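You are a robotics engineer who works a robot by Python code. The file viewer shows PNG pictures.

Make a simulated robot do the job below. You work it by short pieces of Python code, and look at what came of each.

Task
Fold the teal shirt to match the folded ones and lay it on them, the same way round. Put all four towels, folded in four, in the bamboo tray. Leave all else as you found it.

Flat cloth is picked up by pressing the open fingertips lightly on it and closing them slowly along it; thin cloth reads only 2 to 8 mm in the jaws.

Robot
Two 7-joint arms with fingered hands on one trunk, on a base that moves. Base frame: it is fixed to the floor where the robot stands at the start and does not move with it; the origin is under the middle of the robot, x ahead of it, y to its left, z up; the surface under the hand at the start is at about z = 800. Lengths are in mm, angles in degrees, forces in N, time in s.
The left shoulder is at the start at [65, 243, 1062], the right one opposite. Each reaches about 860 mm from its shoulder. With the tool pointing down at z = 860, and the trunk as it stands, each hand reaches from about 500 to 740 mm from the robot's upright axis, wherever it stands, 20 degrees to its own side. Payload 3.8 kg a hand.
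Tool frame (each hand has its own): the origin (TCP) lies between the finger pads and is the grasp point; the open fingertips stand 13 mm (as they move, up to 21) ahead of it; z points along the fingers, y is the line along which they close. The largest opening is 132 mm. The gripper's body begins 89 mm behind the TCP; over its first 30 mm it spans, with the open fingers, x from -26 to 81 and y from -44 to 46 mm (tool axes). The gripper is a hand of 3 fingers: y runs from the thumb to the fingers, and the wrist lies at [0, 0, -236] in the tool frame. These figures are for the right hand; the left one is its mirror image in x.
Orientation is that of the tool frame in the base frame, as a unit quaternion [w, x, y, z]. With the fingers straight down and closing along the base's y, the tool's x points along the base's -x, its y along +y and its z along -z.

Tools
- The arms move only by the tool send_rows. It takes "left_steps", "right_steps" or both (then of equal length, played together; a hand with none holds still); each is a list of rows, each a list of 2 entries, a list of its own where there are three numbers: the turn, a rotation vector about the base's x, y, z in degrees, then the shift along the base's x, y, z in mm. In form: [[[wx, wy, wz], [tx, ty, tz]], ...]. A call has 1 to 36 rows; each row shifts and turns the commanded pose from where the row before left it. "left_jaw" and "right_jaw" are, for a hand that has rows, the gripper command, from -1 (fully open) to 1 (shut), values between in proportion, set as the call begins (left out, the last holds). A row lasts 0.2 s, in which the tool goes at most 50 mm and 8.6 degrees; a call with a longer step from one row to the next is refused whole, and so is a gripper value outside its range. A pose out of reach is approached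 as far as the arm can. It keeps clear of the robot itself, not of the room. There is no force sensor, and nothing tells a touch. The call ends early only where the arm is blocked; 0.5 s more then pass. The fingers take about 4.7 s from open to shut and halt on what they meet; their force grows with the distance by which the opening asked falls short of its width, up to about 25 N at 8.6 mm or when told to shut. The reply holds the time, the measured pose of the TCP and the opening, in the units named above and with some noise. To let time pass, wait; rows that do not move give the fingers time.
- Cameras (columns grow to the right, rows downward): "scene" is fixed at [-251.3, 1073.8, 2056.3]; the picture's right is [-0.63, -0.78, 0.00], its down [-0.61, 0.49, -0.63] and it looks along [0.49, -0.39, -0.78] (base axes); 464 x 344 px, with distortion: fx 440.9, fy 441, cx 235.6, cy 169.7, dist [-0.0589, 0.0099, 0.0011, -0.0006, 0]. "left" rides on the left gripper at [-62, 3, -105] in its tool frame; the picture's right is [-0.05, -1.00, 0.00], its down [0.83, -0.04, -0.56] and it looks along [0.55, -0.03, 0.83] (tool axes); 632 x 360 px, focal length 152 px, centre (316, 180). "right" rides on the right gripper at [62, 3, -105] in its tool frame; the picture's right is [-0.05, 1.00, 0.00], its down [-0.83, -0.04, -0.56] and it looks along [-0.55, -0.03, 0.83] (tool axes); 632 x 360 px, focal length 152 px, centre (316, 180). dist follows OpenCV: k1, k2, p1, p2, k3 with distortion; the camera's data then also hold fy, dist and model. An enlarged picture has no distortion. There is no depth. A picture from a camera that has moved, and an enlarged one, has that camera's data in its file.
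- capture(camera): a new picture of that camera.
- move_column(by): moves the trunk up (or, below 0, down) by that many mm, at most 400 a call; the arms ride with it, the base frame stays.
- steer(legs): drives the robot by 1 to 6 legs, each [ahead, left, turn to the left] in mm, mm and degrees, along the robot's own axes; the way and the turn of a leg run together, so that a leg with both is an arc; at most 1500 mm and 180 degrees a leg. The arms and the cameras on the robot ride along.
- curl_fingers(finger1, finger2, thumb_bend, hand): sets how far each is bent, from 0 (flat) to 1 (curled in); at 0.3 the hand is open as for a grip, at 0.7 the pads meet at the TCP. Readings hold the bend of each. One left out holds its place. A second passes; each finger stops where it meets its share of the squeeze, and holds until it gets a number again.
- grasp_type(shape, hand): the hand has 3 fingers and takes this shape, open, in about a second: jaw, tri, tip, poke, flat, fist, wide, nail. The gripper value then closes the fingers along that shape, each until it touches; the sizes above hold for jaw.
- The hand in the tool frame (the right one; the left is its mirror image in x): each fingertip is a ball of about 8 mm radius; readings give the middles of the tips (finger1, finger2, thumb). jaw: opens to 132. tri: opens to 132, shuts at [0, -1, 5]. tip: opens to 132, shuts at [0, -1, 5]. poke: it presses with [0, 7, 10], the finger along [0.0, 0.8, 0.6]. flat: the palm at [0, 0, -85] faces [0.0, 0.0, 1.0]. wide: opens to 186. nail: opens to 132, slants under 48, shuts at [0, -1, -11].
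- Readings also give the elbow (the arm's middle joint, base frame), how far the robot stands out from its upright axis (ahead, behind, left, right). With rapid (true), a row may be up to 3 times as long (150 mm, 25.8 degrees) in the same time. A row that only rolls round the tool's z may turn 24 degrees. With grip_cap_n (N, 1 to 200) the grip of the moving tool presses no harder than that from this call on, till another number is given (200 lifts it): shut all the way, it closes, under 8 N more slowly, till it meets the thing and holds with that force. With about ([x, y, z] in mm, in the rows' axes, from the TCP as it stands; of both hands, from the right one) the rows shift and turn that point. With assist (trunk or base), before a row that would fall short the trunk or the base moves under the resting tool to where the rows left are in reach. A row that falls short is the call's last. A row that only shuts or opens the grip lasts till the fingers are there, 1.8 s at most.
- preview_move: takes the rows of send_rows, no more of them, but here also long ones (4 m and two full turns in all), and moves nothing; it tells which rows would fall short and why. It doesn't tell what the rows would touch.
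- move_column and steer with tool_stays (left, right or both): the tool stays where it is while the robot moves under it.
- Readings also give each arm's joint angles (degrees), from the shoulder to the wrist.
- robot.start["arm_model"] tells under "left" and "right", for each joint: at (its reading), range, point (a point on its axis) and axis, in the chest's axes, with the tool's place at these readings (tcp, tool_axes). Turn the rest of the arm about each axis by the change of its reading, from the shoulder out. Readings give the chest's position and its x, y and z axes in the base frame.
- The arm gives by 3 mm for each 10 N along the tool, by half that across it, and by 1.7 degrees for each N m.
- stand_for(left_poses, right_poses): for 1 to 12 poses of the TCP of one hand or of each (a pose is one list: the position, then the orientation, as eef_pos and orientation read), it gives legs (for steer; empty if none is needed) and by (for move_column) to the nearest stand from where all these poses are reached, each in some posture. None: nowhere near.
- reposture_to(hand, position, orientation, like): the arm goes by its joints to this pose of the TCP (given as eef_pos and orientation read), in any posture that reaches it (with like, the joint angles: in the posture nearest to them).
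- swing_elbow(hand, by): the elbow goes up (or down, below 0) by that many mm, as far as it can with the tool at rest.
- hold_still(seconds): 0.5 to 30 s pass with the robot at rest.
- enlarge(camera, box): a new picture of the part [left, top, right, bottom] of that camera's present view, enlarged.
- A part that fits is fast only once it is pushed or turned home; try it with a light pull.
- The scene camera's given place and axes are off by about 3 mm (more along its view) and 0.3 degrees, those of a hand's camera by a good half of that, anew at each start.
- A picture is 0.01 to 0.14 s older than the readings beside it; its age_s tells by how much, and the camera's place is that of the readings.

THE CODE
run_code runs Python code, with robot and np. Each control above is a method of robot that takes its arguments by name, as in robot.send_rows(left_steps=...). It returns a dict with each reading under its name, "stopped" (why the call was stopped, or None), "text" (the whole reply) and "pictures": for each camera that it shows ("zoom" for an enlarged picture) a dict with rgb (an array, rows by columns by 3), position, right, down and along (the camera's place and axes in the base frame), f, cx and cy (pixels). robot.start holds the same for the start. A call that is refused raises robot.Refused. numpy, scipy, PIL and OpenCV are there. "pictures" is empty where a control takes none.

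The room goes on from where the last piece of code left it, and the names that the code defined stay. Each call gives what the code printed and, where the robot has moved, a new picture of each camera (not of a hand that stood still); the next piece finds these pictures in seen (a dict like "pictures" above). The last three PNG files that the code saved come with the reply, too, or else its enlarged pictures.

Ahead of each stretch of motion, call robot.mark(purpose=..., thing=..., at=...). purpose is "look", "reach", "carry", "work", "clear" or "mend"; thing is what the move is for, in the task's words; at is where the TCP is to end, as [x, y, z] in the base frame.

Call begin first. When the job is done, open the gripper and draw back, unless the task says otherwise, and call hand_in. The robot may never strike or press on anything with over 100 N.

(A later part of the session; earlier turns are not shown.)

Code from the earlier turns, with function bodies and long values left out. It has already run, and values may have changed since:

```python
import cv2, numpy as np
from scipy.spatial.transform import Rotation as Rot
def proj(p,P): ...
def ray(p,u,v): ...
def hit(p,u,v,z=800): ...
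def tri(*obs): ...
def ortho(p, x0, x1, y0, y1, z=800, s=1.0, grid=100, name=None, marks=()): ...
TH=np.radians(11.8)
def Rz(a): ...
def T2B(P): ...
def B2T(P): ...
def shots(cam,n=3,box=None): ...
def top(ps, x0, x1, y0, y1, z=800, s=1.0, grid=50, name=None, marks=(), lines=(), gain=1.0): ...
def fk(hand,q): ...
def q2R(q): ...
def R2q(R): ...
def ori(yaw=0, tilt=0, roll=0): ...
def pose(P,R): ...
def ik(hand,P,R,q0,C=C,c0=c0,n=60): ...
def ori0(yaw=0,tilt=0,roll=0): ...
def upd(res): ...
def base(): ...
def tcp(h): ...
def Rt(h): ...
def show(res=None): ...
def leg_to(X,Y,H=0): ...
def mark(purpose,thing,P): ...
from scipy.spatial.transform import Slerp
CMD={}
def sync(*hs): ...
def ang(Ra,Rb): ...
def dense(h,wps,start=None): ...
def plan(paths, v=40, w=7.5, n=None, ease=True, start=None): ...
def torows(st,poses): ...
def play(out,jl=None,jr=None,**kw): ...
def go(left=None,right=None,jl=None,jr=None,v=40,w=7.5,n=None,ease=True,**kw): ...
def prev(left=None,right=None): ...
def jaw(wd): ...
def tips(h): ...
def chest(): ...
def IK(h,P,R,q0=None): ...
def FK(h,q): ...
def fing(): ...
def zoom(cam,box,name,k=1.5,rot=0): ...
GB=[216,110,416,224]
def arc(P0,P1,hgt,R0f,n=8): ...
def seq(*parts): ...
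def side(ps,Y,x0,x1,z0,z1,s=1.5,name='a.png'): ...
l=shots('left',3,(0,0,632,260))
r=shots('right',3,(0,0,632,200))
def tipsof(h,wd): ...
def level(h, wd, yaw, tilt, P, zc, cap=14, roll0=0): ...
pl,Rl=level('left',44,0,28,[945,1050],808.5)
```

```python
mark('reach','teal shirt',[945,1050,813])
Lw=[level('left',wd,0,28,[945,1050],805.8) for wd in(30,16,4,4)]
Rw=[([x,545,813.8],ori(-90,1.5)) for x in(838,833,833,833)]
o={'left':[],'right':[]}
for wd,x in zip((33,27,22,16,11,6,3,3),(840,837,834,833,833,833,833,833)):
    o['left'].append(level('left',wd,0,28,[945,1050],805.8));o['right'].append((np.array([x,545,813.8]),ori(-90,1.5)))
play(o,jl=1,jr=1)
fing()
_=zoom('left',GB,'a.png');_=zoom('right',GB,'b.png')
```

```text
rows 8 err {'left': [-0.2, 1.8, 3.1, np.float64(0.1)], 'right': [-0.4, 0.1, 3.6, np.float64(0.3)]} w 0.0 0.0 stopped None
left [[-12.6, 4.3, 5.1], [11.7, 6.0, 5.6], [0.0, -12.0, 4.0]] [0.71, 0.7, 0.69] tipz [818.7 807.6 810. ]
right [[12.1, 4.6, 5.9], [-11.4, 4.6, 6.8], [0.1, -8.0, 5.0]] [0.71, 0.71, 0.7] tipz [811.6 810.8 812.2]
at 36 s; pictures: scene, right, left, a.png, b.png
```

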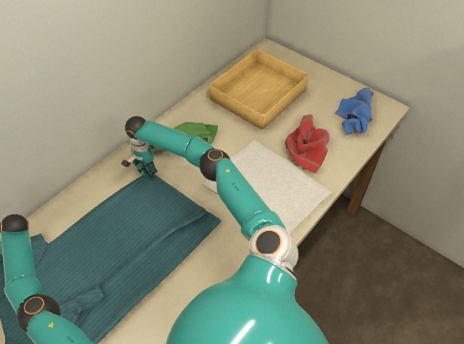

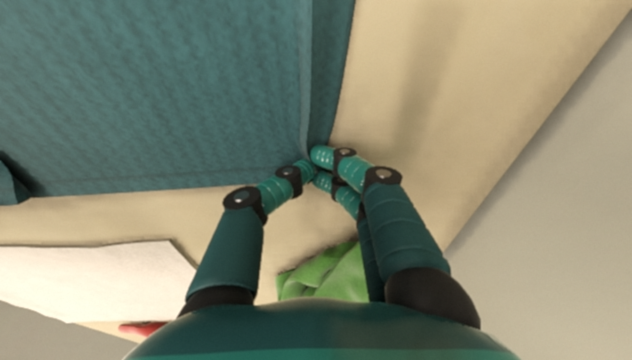

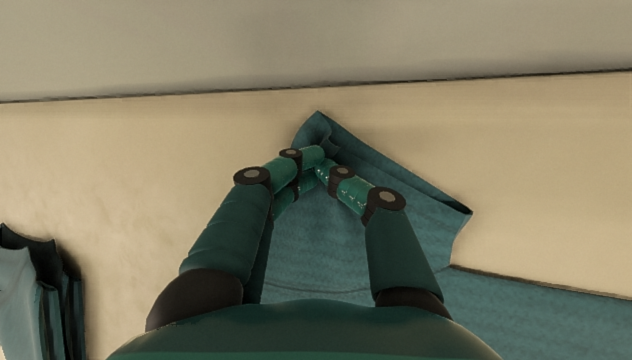

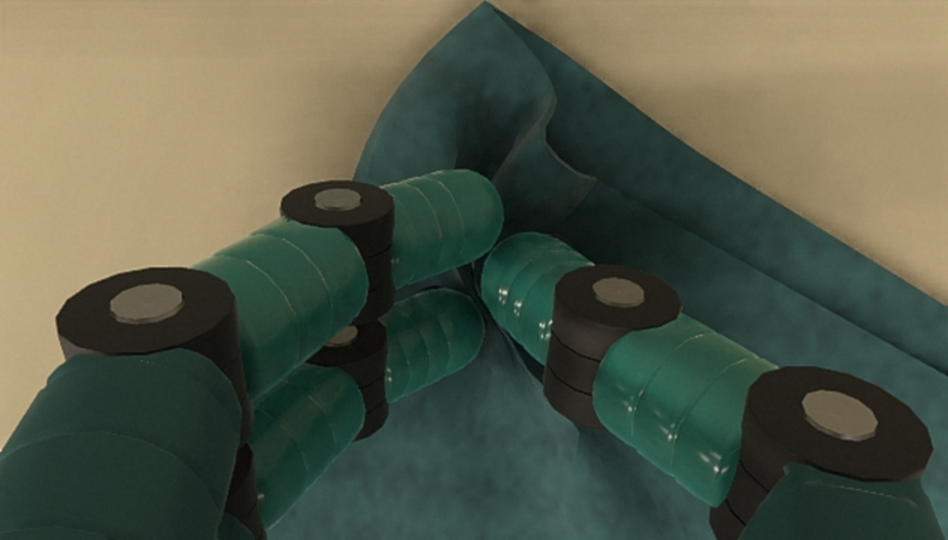

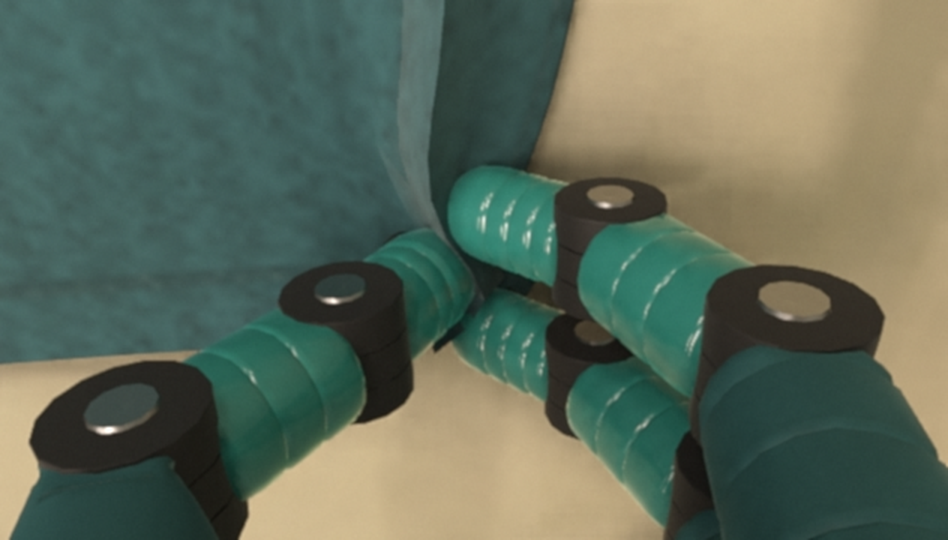

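```python
mark('work','teal shirt',[590,1052,850])
R0=CMD['left'][1];sl=Slerp([0,1],Rot.from_matrix([R0,ori(0,24)]))
Lw=arc([945,1051,817],[592,1051,848],130,lambda t:sl(t).as_matrix())
Rw=arc([833,545,817],[688,545,832],52,lambda t:ori(-90,45*t))
prev(left=Lw,right=Rw)
go(left=Lw[:3],right=Rw[:3],v=28)
_=zoom('left',[116,60,516,288],'a.png')
```

```text
every row is in reach
left fingertips at the last pose, as now bent (base frame): [[377.0, 1155.0, 848.0], [355.0, 1154.0, 837.0], [368.0, 1144.0, 843.0]]
right fingertips at the last pose, as now bent (base frame): [[567.0, 687.0, 832.0], [571.0, 664.0, 831.0], [559.0, 674.0, 823.0]]
rows 9 err {'left': [0.3, 0.4, 0.5, np.float64(0.3)], 'right': [-0.1, 0.1, 0.8, np.float64(0.2)]} w 0.0 0.0 stopped None
at 38 s; pictures: scene, right, left, a.png
```

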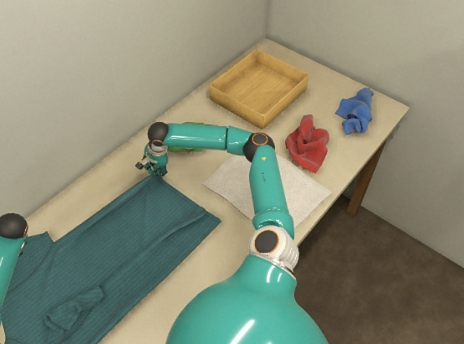

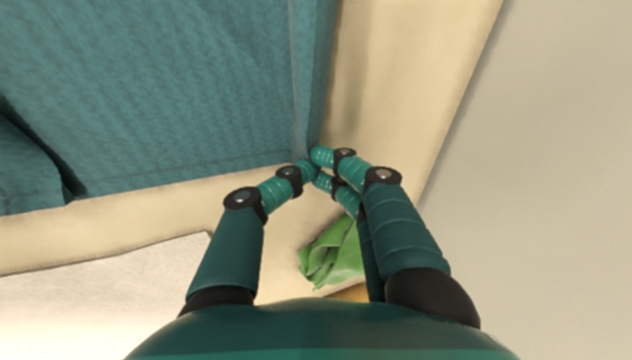

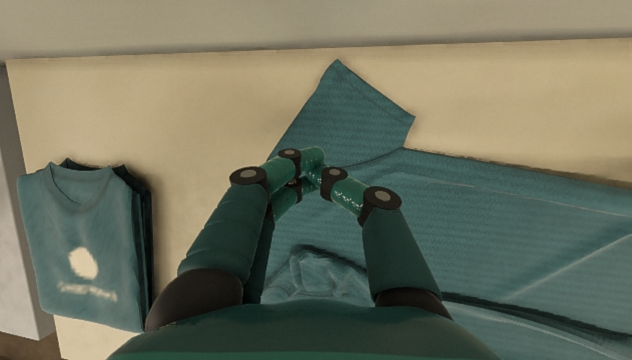

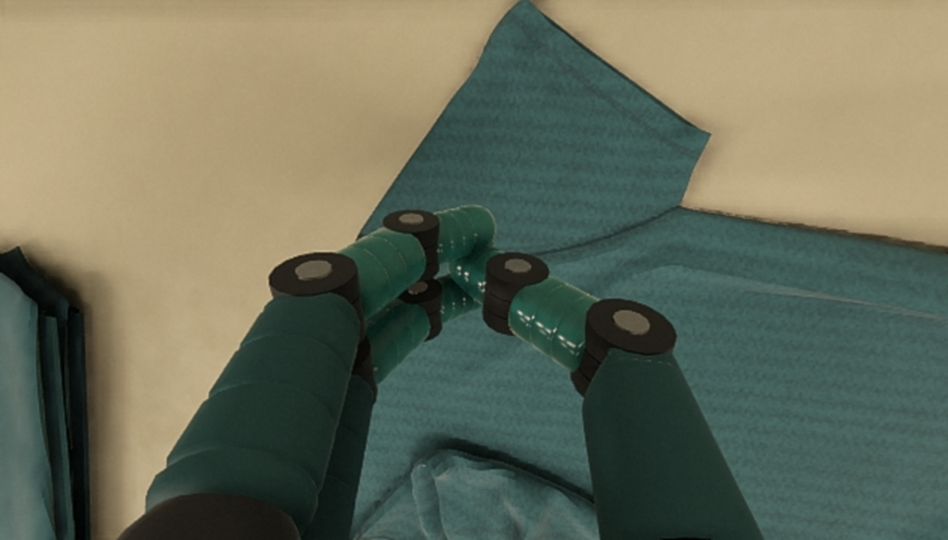

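```python
show();fing()
for X,tl in[(860,0),(880,0),(900,0),(890,8),(905,12),(915,15)]:
    print(X,tl);prev(left=[([X,1080,815],ori(0,tl))])
print(robot.stand_for(left_poses=[pose([915,1060,815],ori(90,0))])['text'])
print(robot.stand_for(left_poses=[pose([915,1060,815],ori(90,0))],right_poses=[pose(CMD['right'][0],CMD['right'][1])])['text'])
l4=shots('left',4,(0,40,632,345))
_=top(l4,400,850,1350,1760,z=840,s=2,name='a.png')
_=top(l4,600,1050,700,1250,z=801,s=1.8,name='b.png')
```

```text
t 38.0 base [1.450e+02 8.669e+02 1.000e-01] stopped None chest [ 187.  869. 1073.] pitch 26.9
left [ 830.5 1051.4  947.7] z [ 0.45  0.13 -0.88] y [0.01 0.99 0.15] w 0.0 q [118.1, 56.8, -76.5, 83.1, -106.7, 83.0, -38.5] elb [ 522. 1240. 1137.]
right [785.8 545.1 870.7] z [ 0.29  0.   -0.96] y [ 0.96 -0.    0.29] w 0.0 q [98.0, 74.5, -64.2, 86.3, 82.7, -77.2, 35.9] elb [ 455.  399. 1089.]
left [[-12.2, 1.1, 4.6], [12.0, -0.2, 3.7], [0.4, -0.1, 2.1]] [0.73, 0.73, 0.7] tipz [949.2 939.1 945.7]
right [[12.1, 4.6, 5.9], [-12.3, 2.9, 5.7], [-0.2, -7.0, 4.6]] [0.71, 0.71, 0.7] tipz [866.4 866.1 864.3]
860 0
left hand would fall short: row 1 (row 1: the arm is stretched; short by 4.0 mm and 1.0 degrees; the last pose is in reach with the trunk moved by -50.0 mm; with assist the robot looks for a place from which the rows are in reach)
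left fingertips at the last pose, as now bent (base frame): [[632.0, 1238.0, 811.0], [609.0, 1232.0, 811.0], [621.0, 1233.0, 813.0]]
880 0
left hand would fall short: row 1 (row 1: the arm is stretched; short by 23.0 mm and 4.0 degrees; no clear posture reaches the last pose from here; it does with the base 100.0 mm ahead and 0.0 to the left; it does with the tool turned by [25.0, -16.0, 0.0] degrees about the base axes; with assist the robot looks for a place from which the rows are in reach)
left fingertips at the last pose, as now bent (base frame): [[651.0, 1242.0, 811.0], [628.0, 1236.0, 811.0], [640.0, 1237.0, 813.0]]
900 0
left hand would fall short: row 1 (row 1: the arm is stretched; short by 38.0 mm and 7.0 degrees; no clear posture reaches the last pose from here; it does with the base 100.0 mm ahead and 0.0 to the left; it does with the tool turned by [6.0, -29.0, 0.0] degrees about the base axes; with assist the robot looks for a place from which the rows are in reach)
left fingertips at the last pose, as now bent (base frame): [[671.0, 1245.0, 811.0], [648.0, 1239.0, 811.0], [660.0, 1241.0, 813.0]]
890 8
every row is in reach
left fingertips at the last pose, as now bent (base frame): [[662.0, 1243.0, 813.0], [639.0, 1237.0, 810.0], [650.0, 1239.0, 813.0]]
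905 12
every row is in reach
left fingertips at the last pose, as now bent (base frame): [[677.0, 1247.0, 813.0], [654.0, 1241.0, 809.0], [665.0, 1243.0, 813.0]]
915 15
every row is in reach
left fingertips at the last pose, as now bent (base frame): [[687.0, 1249.0, 813.0], [664.0, 1244.0, 808.0], [675.0, 1244.0, 813.0]]
legs: [[0.0, 75.0, 0.0], [0.0, 0.0, -60.0]]
by: 0.0
legs: None
by: None
at 49 s; pictures: scene, a.png, b.png
```

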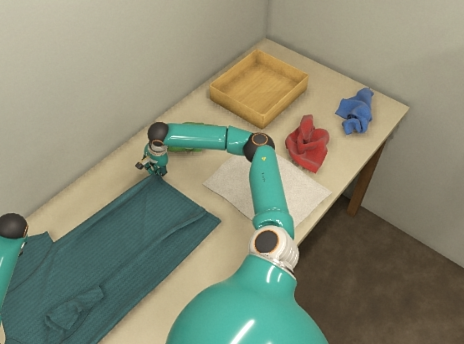

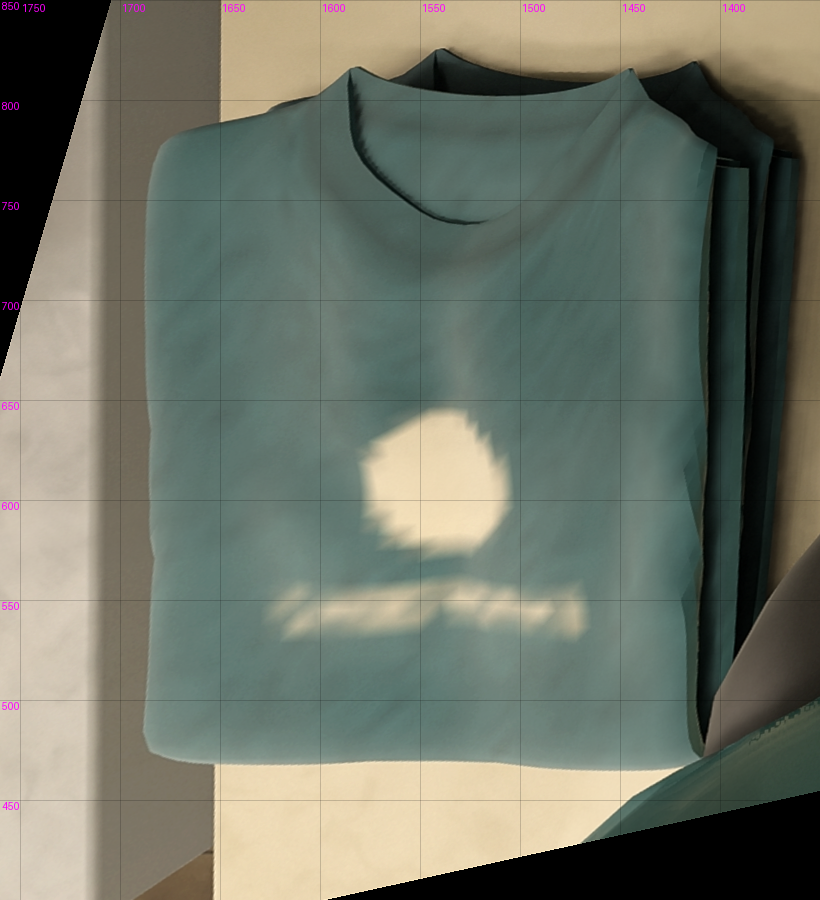

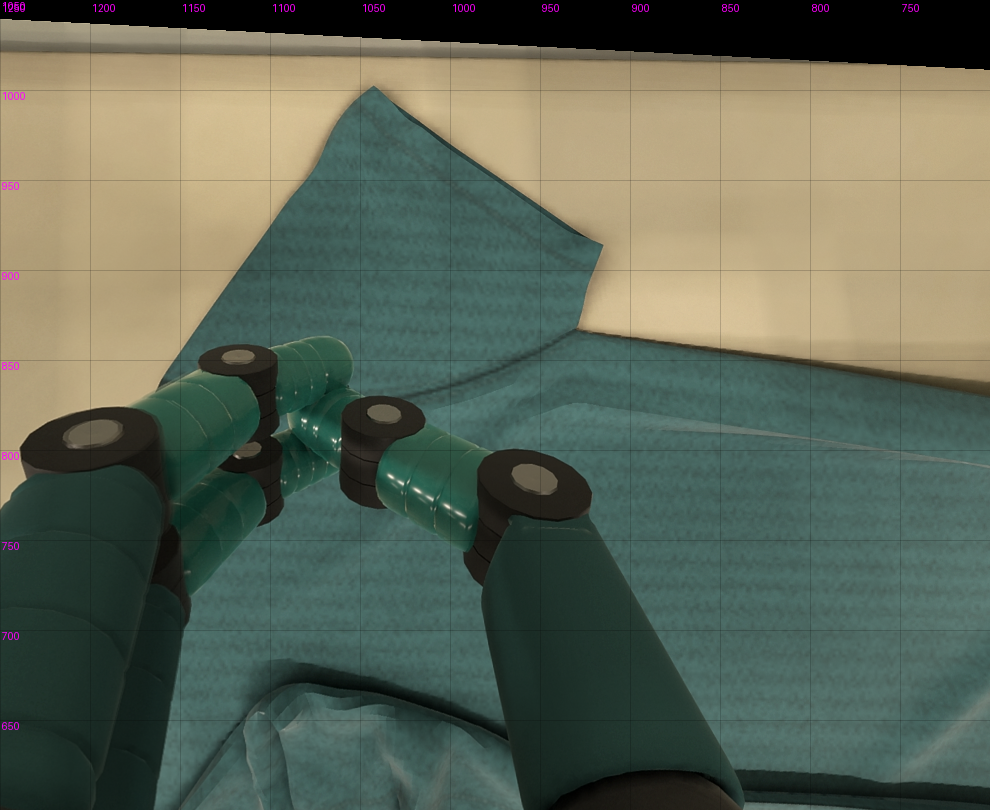

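```python
mark('mend','teal shirt',[910,1062,813])
pl,Rl=level('left',56,0,14,[910,1062],806.2)
go(left=[(pl+[-12,0,50],Rl),(pl+[0,0,12],Rl),(pl,Rl)],jl=jaw(56),n=12)
fing()
```

```text
rows 12 err {'left': [-0.1, 0.3, 1.7, np.float64(0.1)]} w 55.2 0.0 stopped None
left [[-12.3, 36.0, 4.9], [11.8, 36.0, 5.5], [0.3, -37.2, 4.8]] [0.53, 0.53, 0.53] tipz [813.8 807.4 807.1]
right [[12.1, 4.6, 5.9], [-12.3, 2.9, 5.7], [-0.2, -7.0, 4.6]] [0.71, 0.71, 0.7] tipz [866.3 866.  864.2]
at 52 s; pictures: scene, left
```

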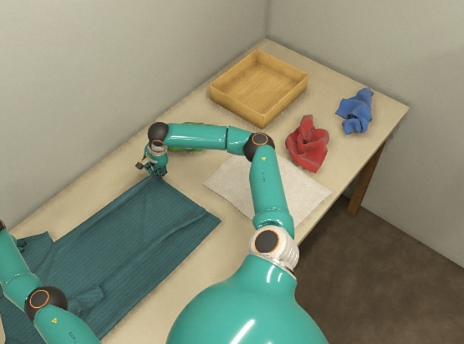

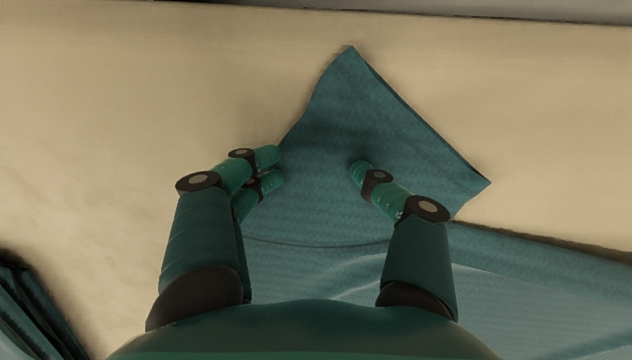

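```python
o={'left':[level('left',max(wd,12),0,14,[910,1062],805.5,cap=6) for wd in(54,48,42,36,30,24,18,12,6,3,3,3)]}
play(o,jl=1)
fing()
_=zoom('left',GB,'a.png')
```

```text
rows 12 err {'left': [-2.1, 0.2, 2.2, np.float64(0.1)]} w 0.0 0.0 stopped None
left [[-11.7, 5.0, 5.6], [12.0, 8.1, 5.2], [-0.9, -8.1, 5.0]] [0.71, 0.7, 0.7] tipz [811.8 806.9 808.4]
right [[12.1, 4.6, 5.9], [-12.3, 2.9, 5.7], [-0.2, -7.0, 4.6]] [0.71, 0.71, 0.7] tipz [866.4 866.1 864.3]
at 56 s; pictures: scene, left, a.png
```

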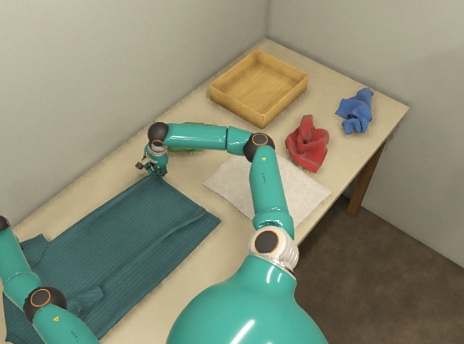

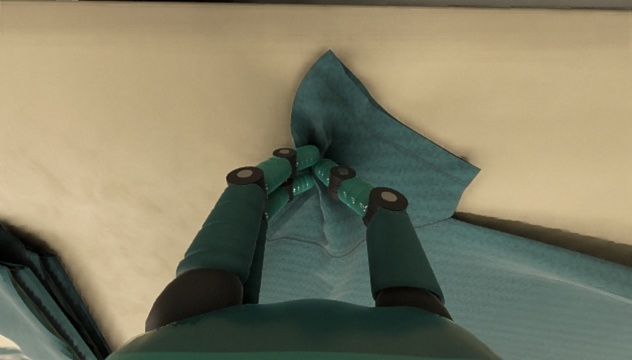

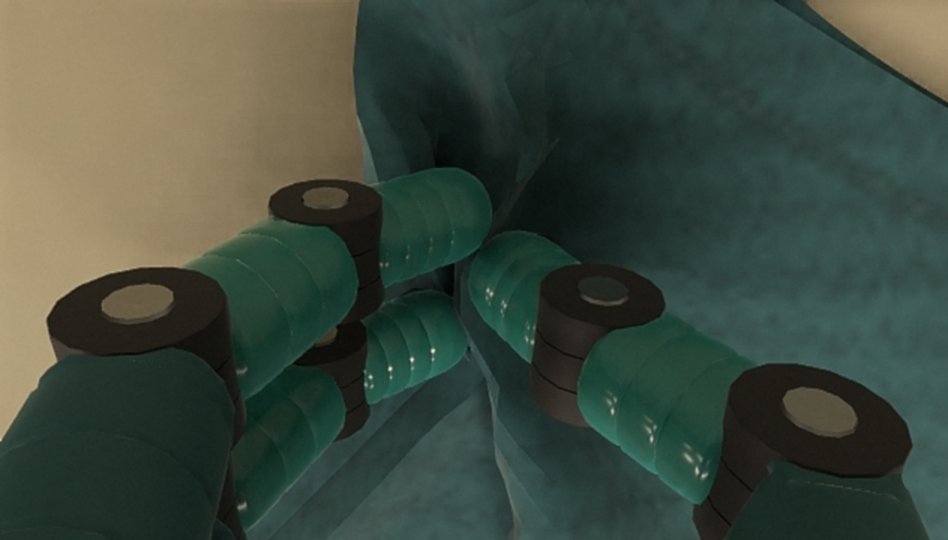

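```python
mark('work','teal shirt',[835,1066,925])
R0=CMD['left'][1]
o=seq(({'left':[([907,1062,835],R0)]},dict(n=4)),({'left':[([885,1064,880],ori(0,18)),([835,1066,922],ori(0,20))]},dict(n=7)))
play(o);fing()
_=zoom('left',[116,60,516,288],'a.png')
```

```text
rows 11 err {'left': [0.3, 0.5, -0.2, np.float64(0.1)]} w 0.0 0.0 stopped None
left [[-12.0, -2.4, 1.0], [12.4, 6.9, 5.0], [0.2, -4.8, 4.4]] [0.75, 0.7, 0.7] tipz [925.  912.9 917.6]
right [[12.1, 4.6, 5.9], [-12.3, 2.9, 5.7], [-0.2, -7.0, 4.6]] [0.71, 0.71, 0.7] tipz [866.3 866.  864.2]
at 59 s; pictures: scene, left, a.png
```

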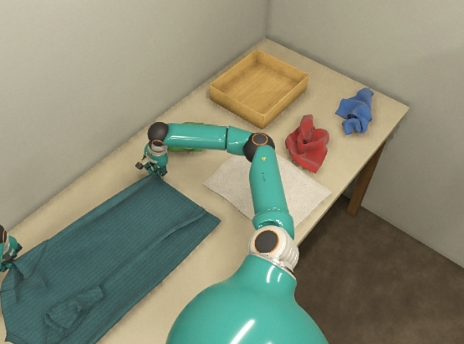

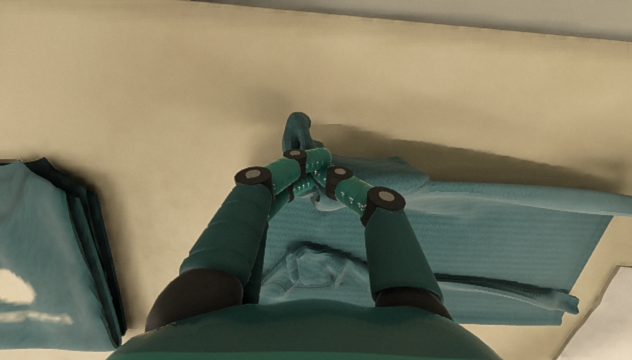

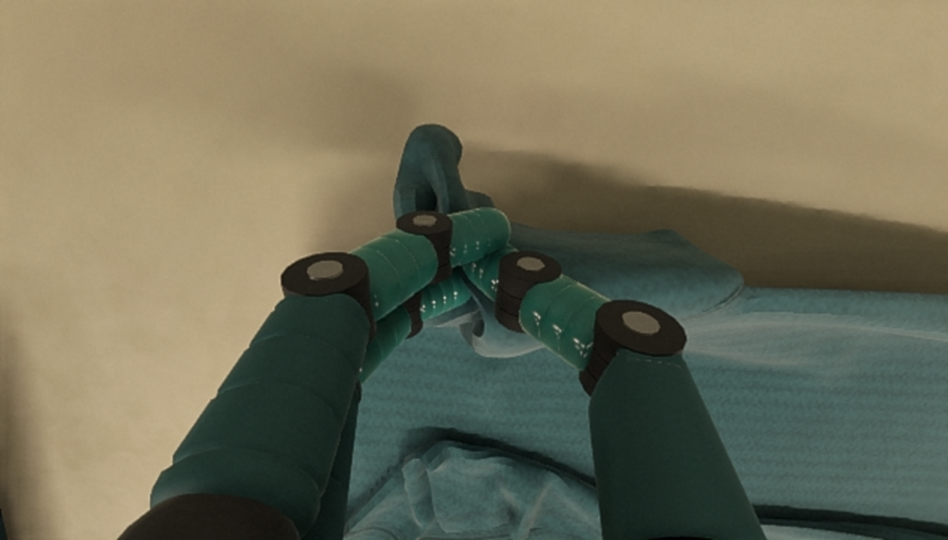

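```python
mark('work','teal shirt',[626,1068,846])
Lw=[([765,1067,935],ori(0,21)),([700,1068,920],ori(0,22)),([650,1068,885],ori(0,23)),([626,1068,846],ori(0,24))]
Rw=[([760,545,876],ori(-90,24)),([730,545,870],ori(-90,31)),([703,545,853],ori(-90,38)),([688,545,832],ori(-90,45))]
go(left=Lw,right=Rw,v=26)
fing()
sc=shots('scene',3,(0,140,280,344));l=shots('left',3,(0,0,632,300));r=shots('right',3,(0,0,632,300))
_=top(sc,400,950,450,1300,z=805,s=1.5,name='a.png')
_=top(l,450,850,700,1300,z=805,s=2,name='b.png')
_=top(r,450,850,450,700,z=806,s=2,name='c.png')
```

```text
rows 12 err {'left': [-0.3, -0.1, -0.2, np.float64(0.3)], 'right': [-0.1, 0.0, 0.8, np.float64(0.3)]} w 0.0 0.0 stopped None
left [[-12.0, -2.4, 1.0], [12.4, 6.9, 5.0], [0.2, -4.8, 4.4]] [0.75, 0.7, 0.7] tipz [849.7 836.2 841.7]
right [[12.1, 4.6, 5.9], [-12.3, 2.9, 5.7], [-0.2, -7.0, 4.6]] [0.71, 0.72, 0.7] tipz [831.8 830.8 824.6]
at 62 s; pictures: scene, right, left, a.png, b.png, c.png
```

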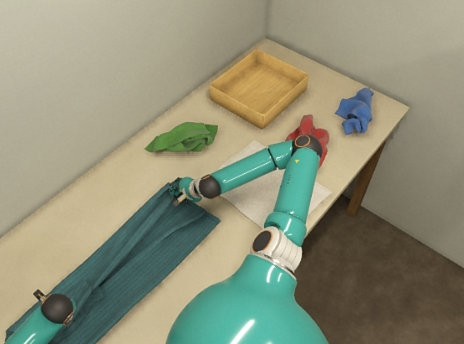

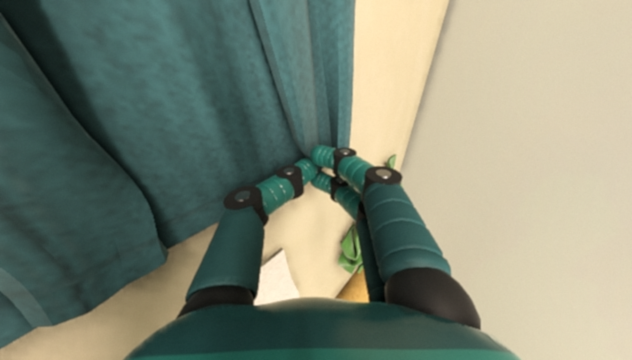

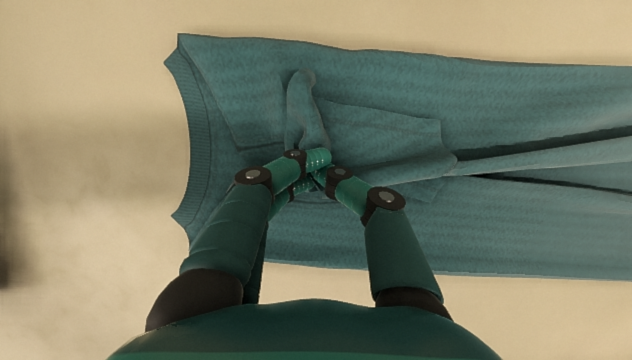

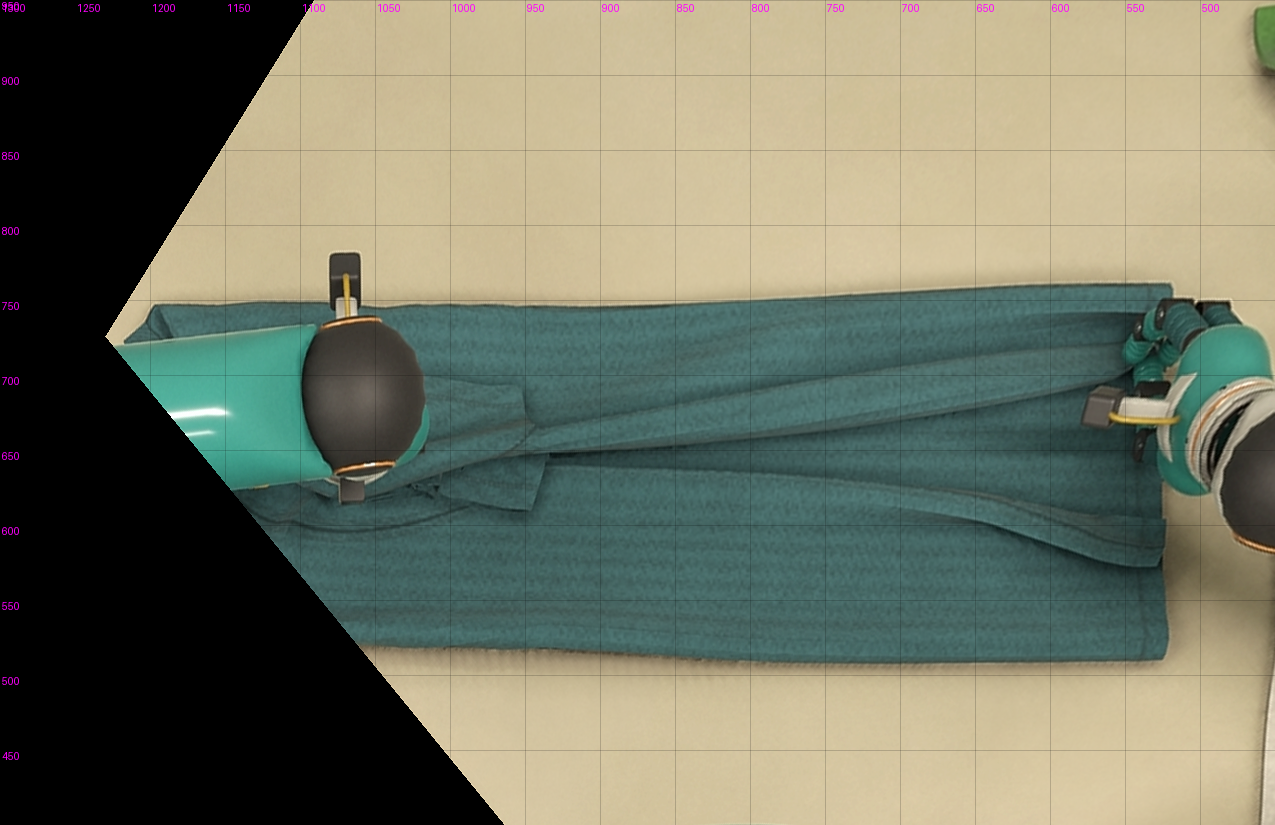

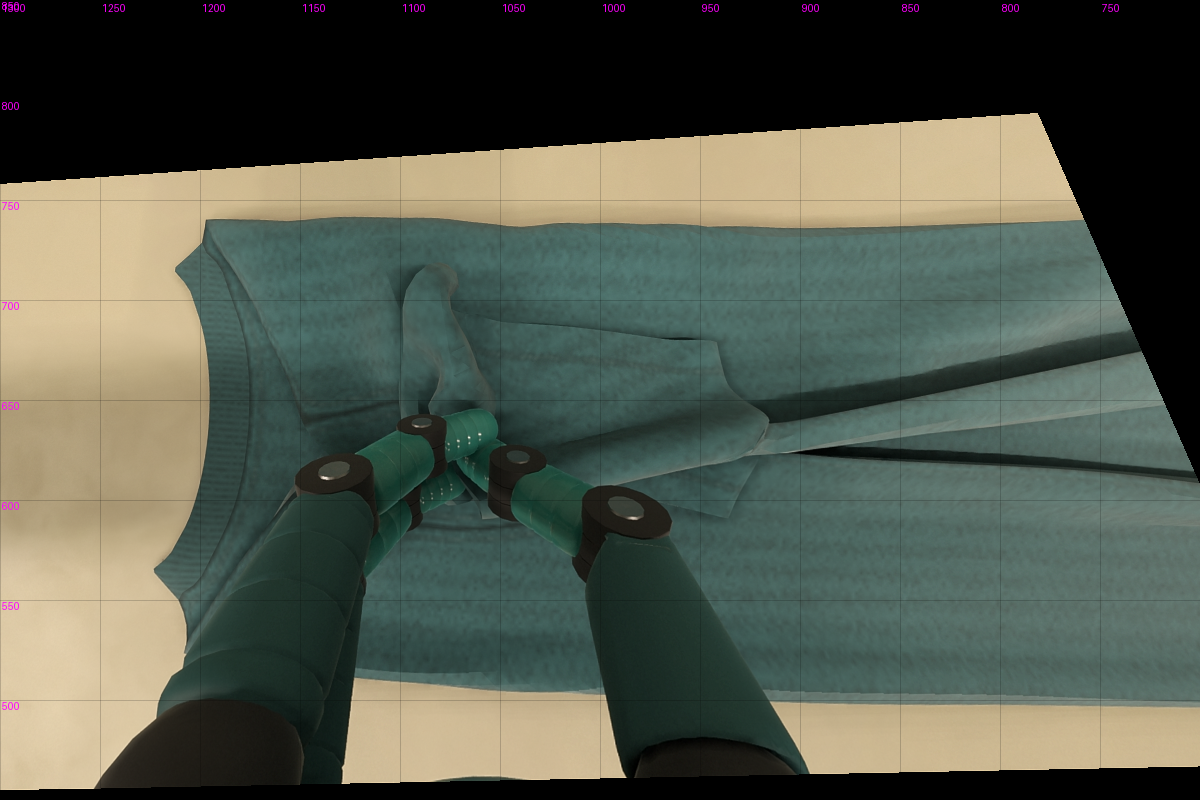

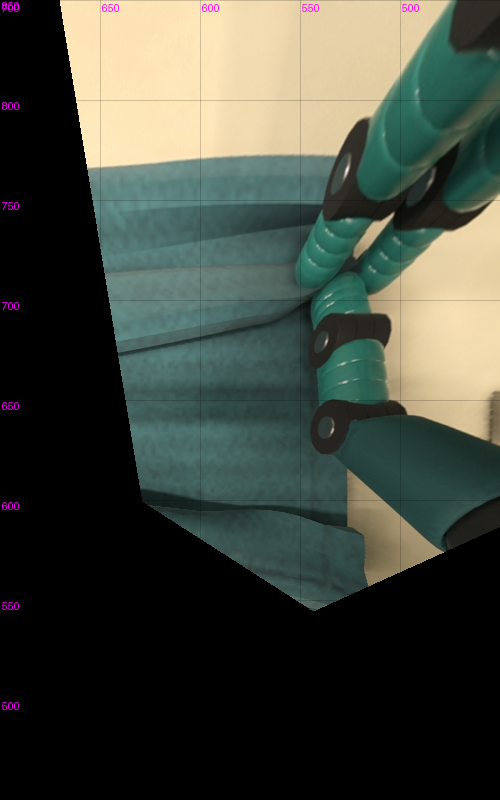

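```python
mark('mend','teal shirt',[694,1068,842])
Lw=[([655,1068,885],ori(0,23)),([705,1068,917],ori(0,21)),([765,1068,926],ori(0,19)),([815,1067,902],ori(0,17)),([835,1066,866],ori(0,16))]
Rw=[([700,545,853],ori(-90,38)),([725,545,873],ori(-90,30)),([760,545,882],ori(-90,22)),([792,545,867],ori(-90,15)),([806,545,845],ori(-90,12))]
Lw2=[([808,1067,872],ori(0,18)),([775,1068,880],ori(0,20)),([730,1068,868],ori(0,23)),([694,1068,842],ori(0,26))]
Rw2=[([790,545,850],ori(-90,20)),([770,545,854],ori(-90,28)),([742,545,847],ori(-90,37)),([718,545,832],ori(-90,45))]
play(seq(({'left':Lw,'right':Rw},dict(v=30)),({'left':Lw2,'right':Rw2},dict(v=24))))
fing()
sc=shots('scene',3,(0,140,280,344));l=shots('left',3,(0,0,632,300))
_=top(sc,400,950,450,1300,z=805,s=1.5,name='a.png')
_=top(l,450,850,700,1300,z=805,s=2,name='b.png')
```

```text
rows 20 err {'left': [0.2, 0.0, 0.4, np.float64(0.4)], 'right': [-0.3, 0.0, 0.9, np.float64(0.2)]} w 0.0 0.0 stopped None
left [[-12.0, -2.4, 1.0], [12.4, 6.9, 5.0], [0.2, -4.8, 4.4]] [0.75, 0.7, 0.7] tipz [846.7 832.5 838.4]
right [[12.1, 4.6, 5.9], [-12.3, 2.9, 5.7], [-0.2, -7.0, 4.6]] [0.71, 0.72, 0.7] tipz [832.  830.9 824.7]
at 66 s; pictures: scene, right, left, a.png, b.png
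```

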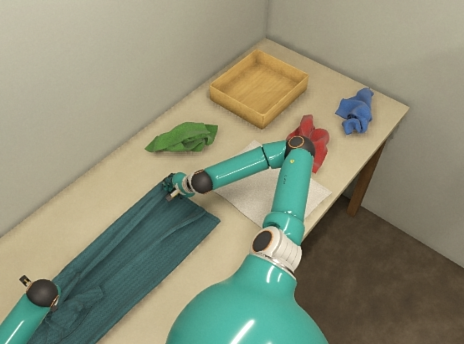

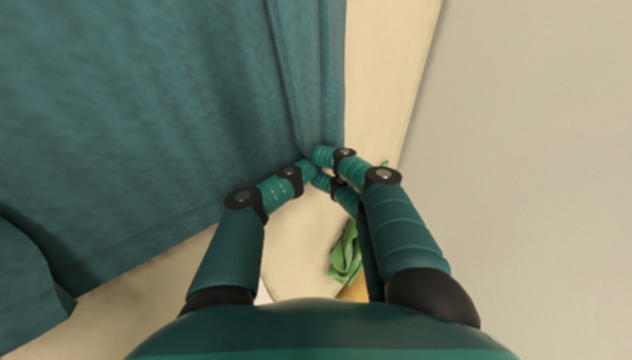

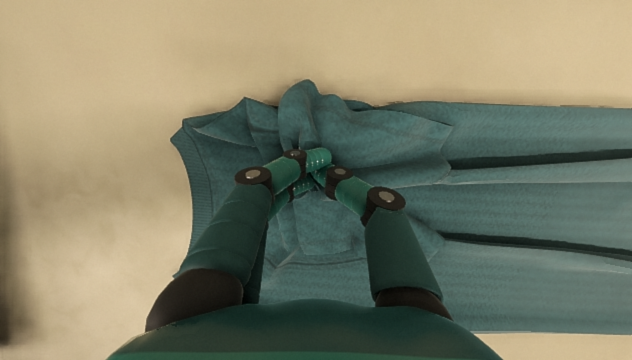

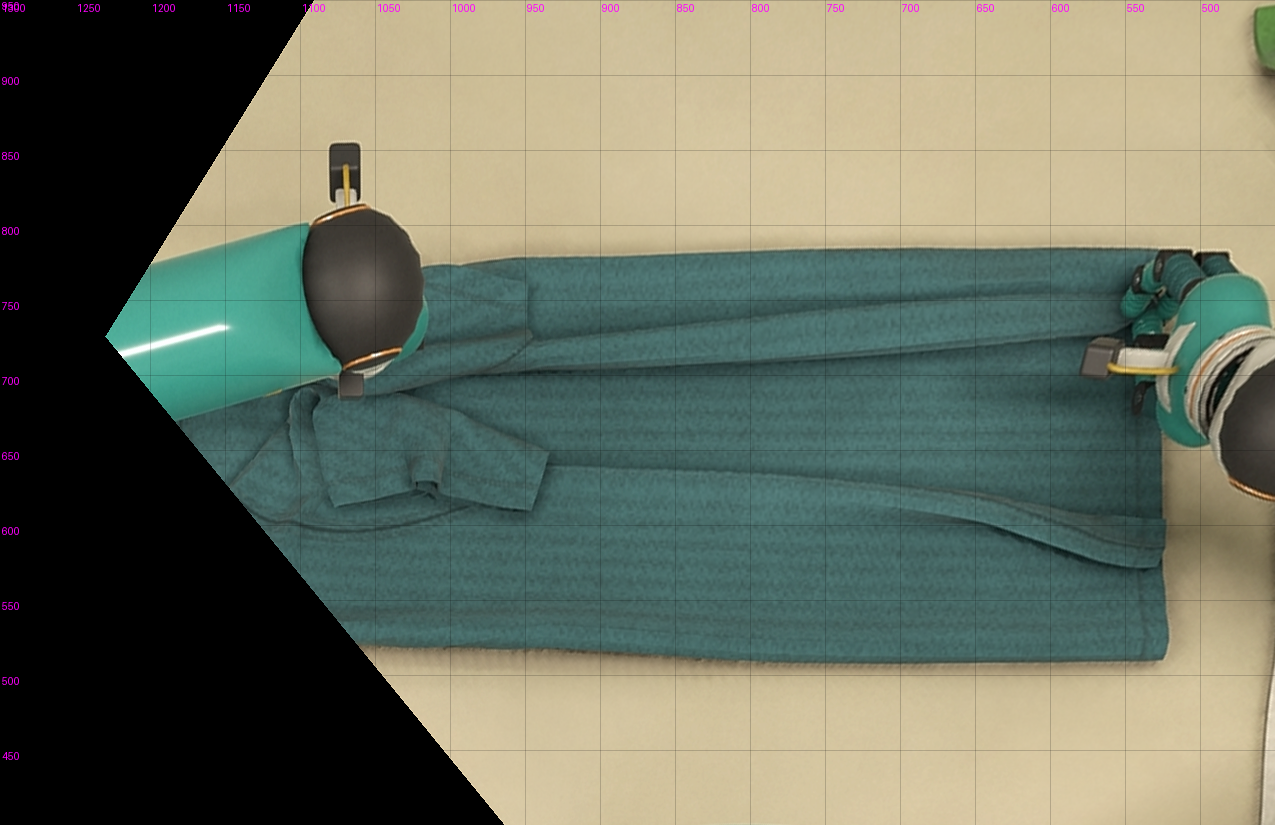

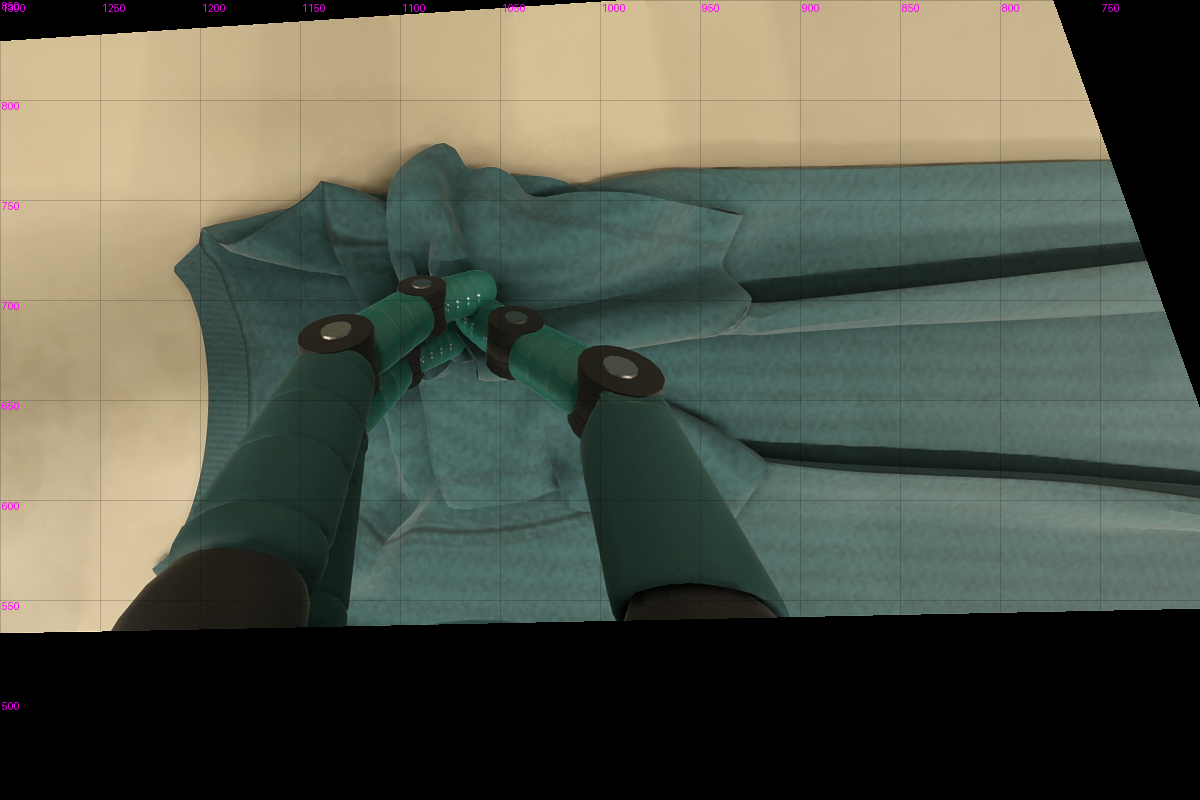

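```python
mark('clear','teal shirt',[660,1068,930])
o=seq(({'left':[([692,1068,843],ori(0,26))],'right':[([716,545,836],ori(-90,45))]},dict(n=3,ease=False)),
      ({'left':[([672,1068,858],ori(0,24)),([660,1068,930],ori(0,10))],'right':[([690,545,843],ori(-90,36)),([655,545,900],ori(-90,10))]},dict(n=8)))
play(o,jl=jaw(34),jr=jaw(30))
sc=shots('scene',3,(0,140,280,344));l=shots('left',3,(0,0,632,300));r=shots('right',3,(0,0,632,300))
_=top(sc,400,950,450,1300,z=805,s=1.5,name='a.png')
_=top(l,450,850,700,1300,z=808,s=2,name='b.png')
_=top(r,450,850,450,700,z=806,s=2,name='c.png')
```

```text
rows 11 err {'left': [-0.2, 0.9, -0.3, np.float64(0.1)], 'right': [-0.7, 0.3, 0.7, np.float64(0.3)]} w 34.7 31.0 stopped None
at 69 s; pictures: scene, right, left, a.png, b.png, c.png
```

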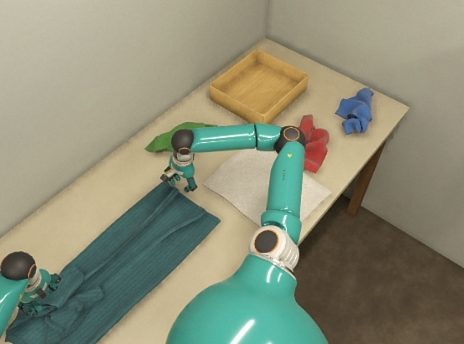

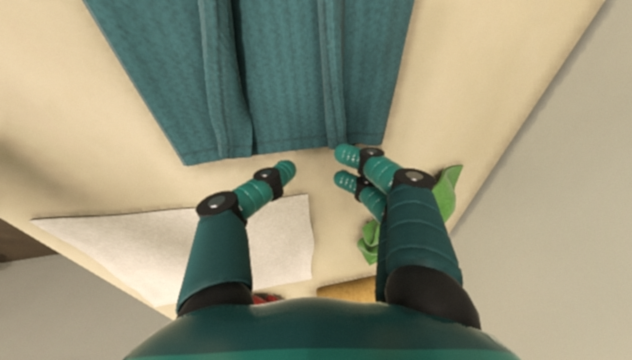

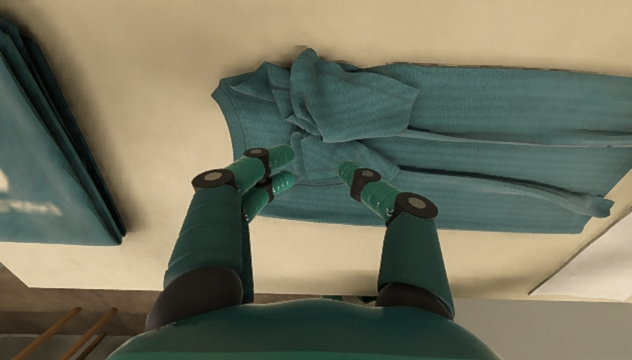

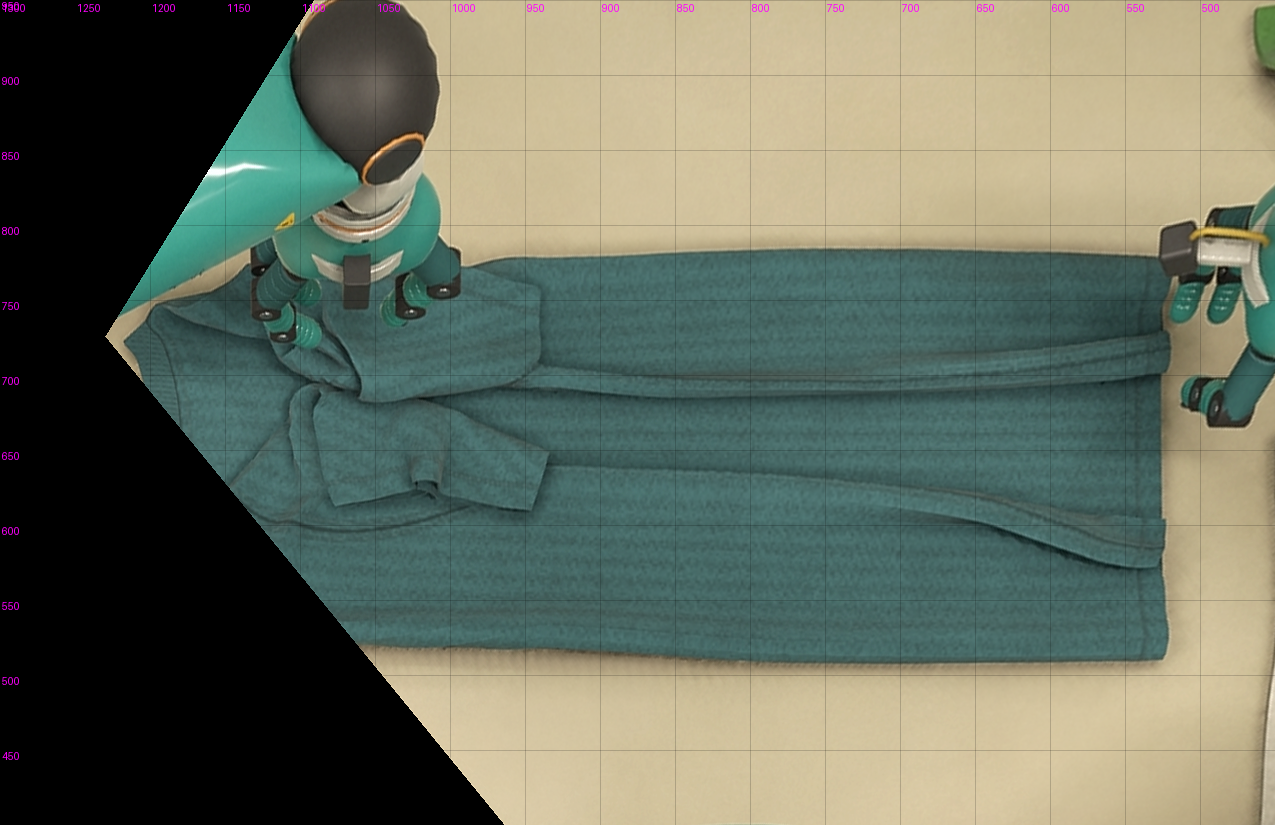

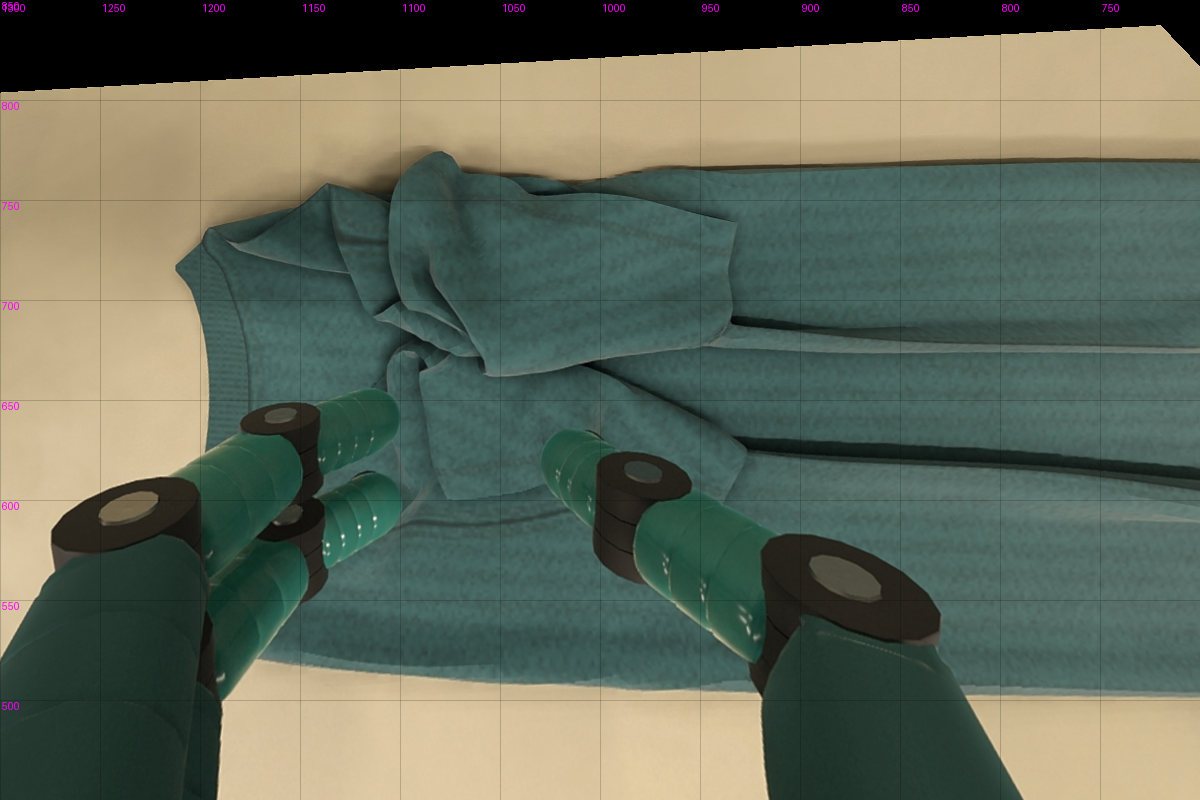

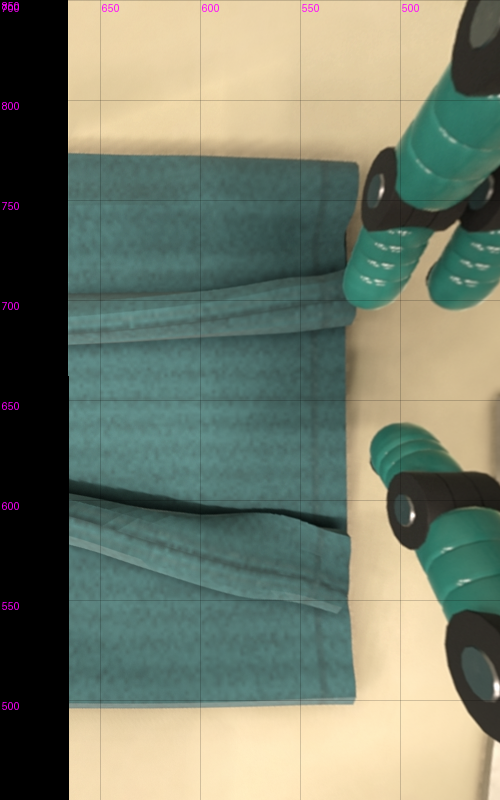

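```python
pa=zoom('left',[215,35,425,155],'a.png',2)
l5=l
pb=zoom('scene',[0,255,120,344],'b.png',2)
show()
```

```text
t 69.1 base [1.449e+02 8.669e+02 1.000e-01] stopped None chest [ 186.  869. 1073.] pitch 26.9
left [ 659.8 1068.9  929.7] z [ 0.17 -0.   -0.98] y [-0.  1. -0.] w 34.7 q [114.0, 74.9, -71.4, 112.2, -86.3, 87.9, -25.9] elb [ 463. 1323. 1144.]
right [654.3 545.3 900.7] z [ 0.17  0.   -0.99] y [0.99 0.   0.17] w 31.0 q [96.9, 91.0, -61.7, 112.0, 92.9, -83.2, 45.8] elb [ 385.  353. 1127.]
at 69 s; pictures: a.png, b.png
```

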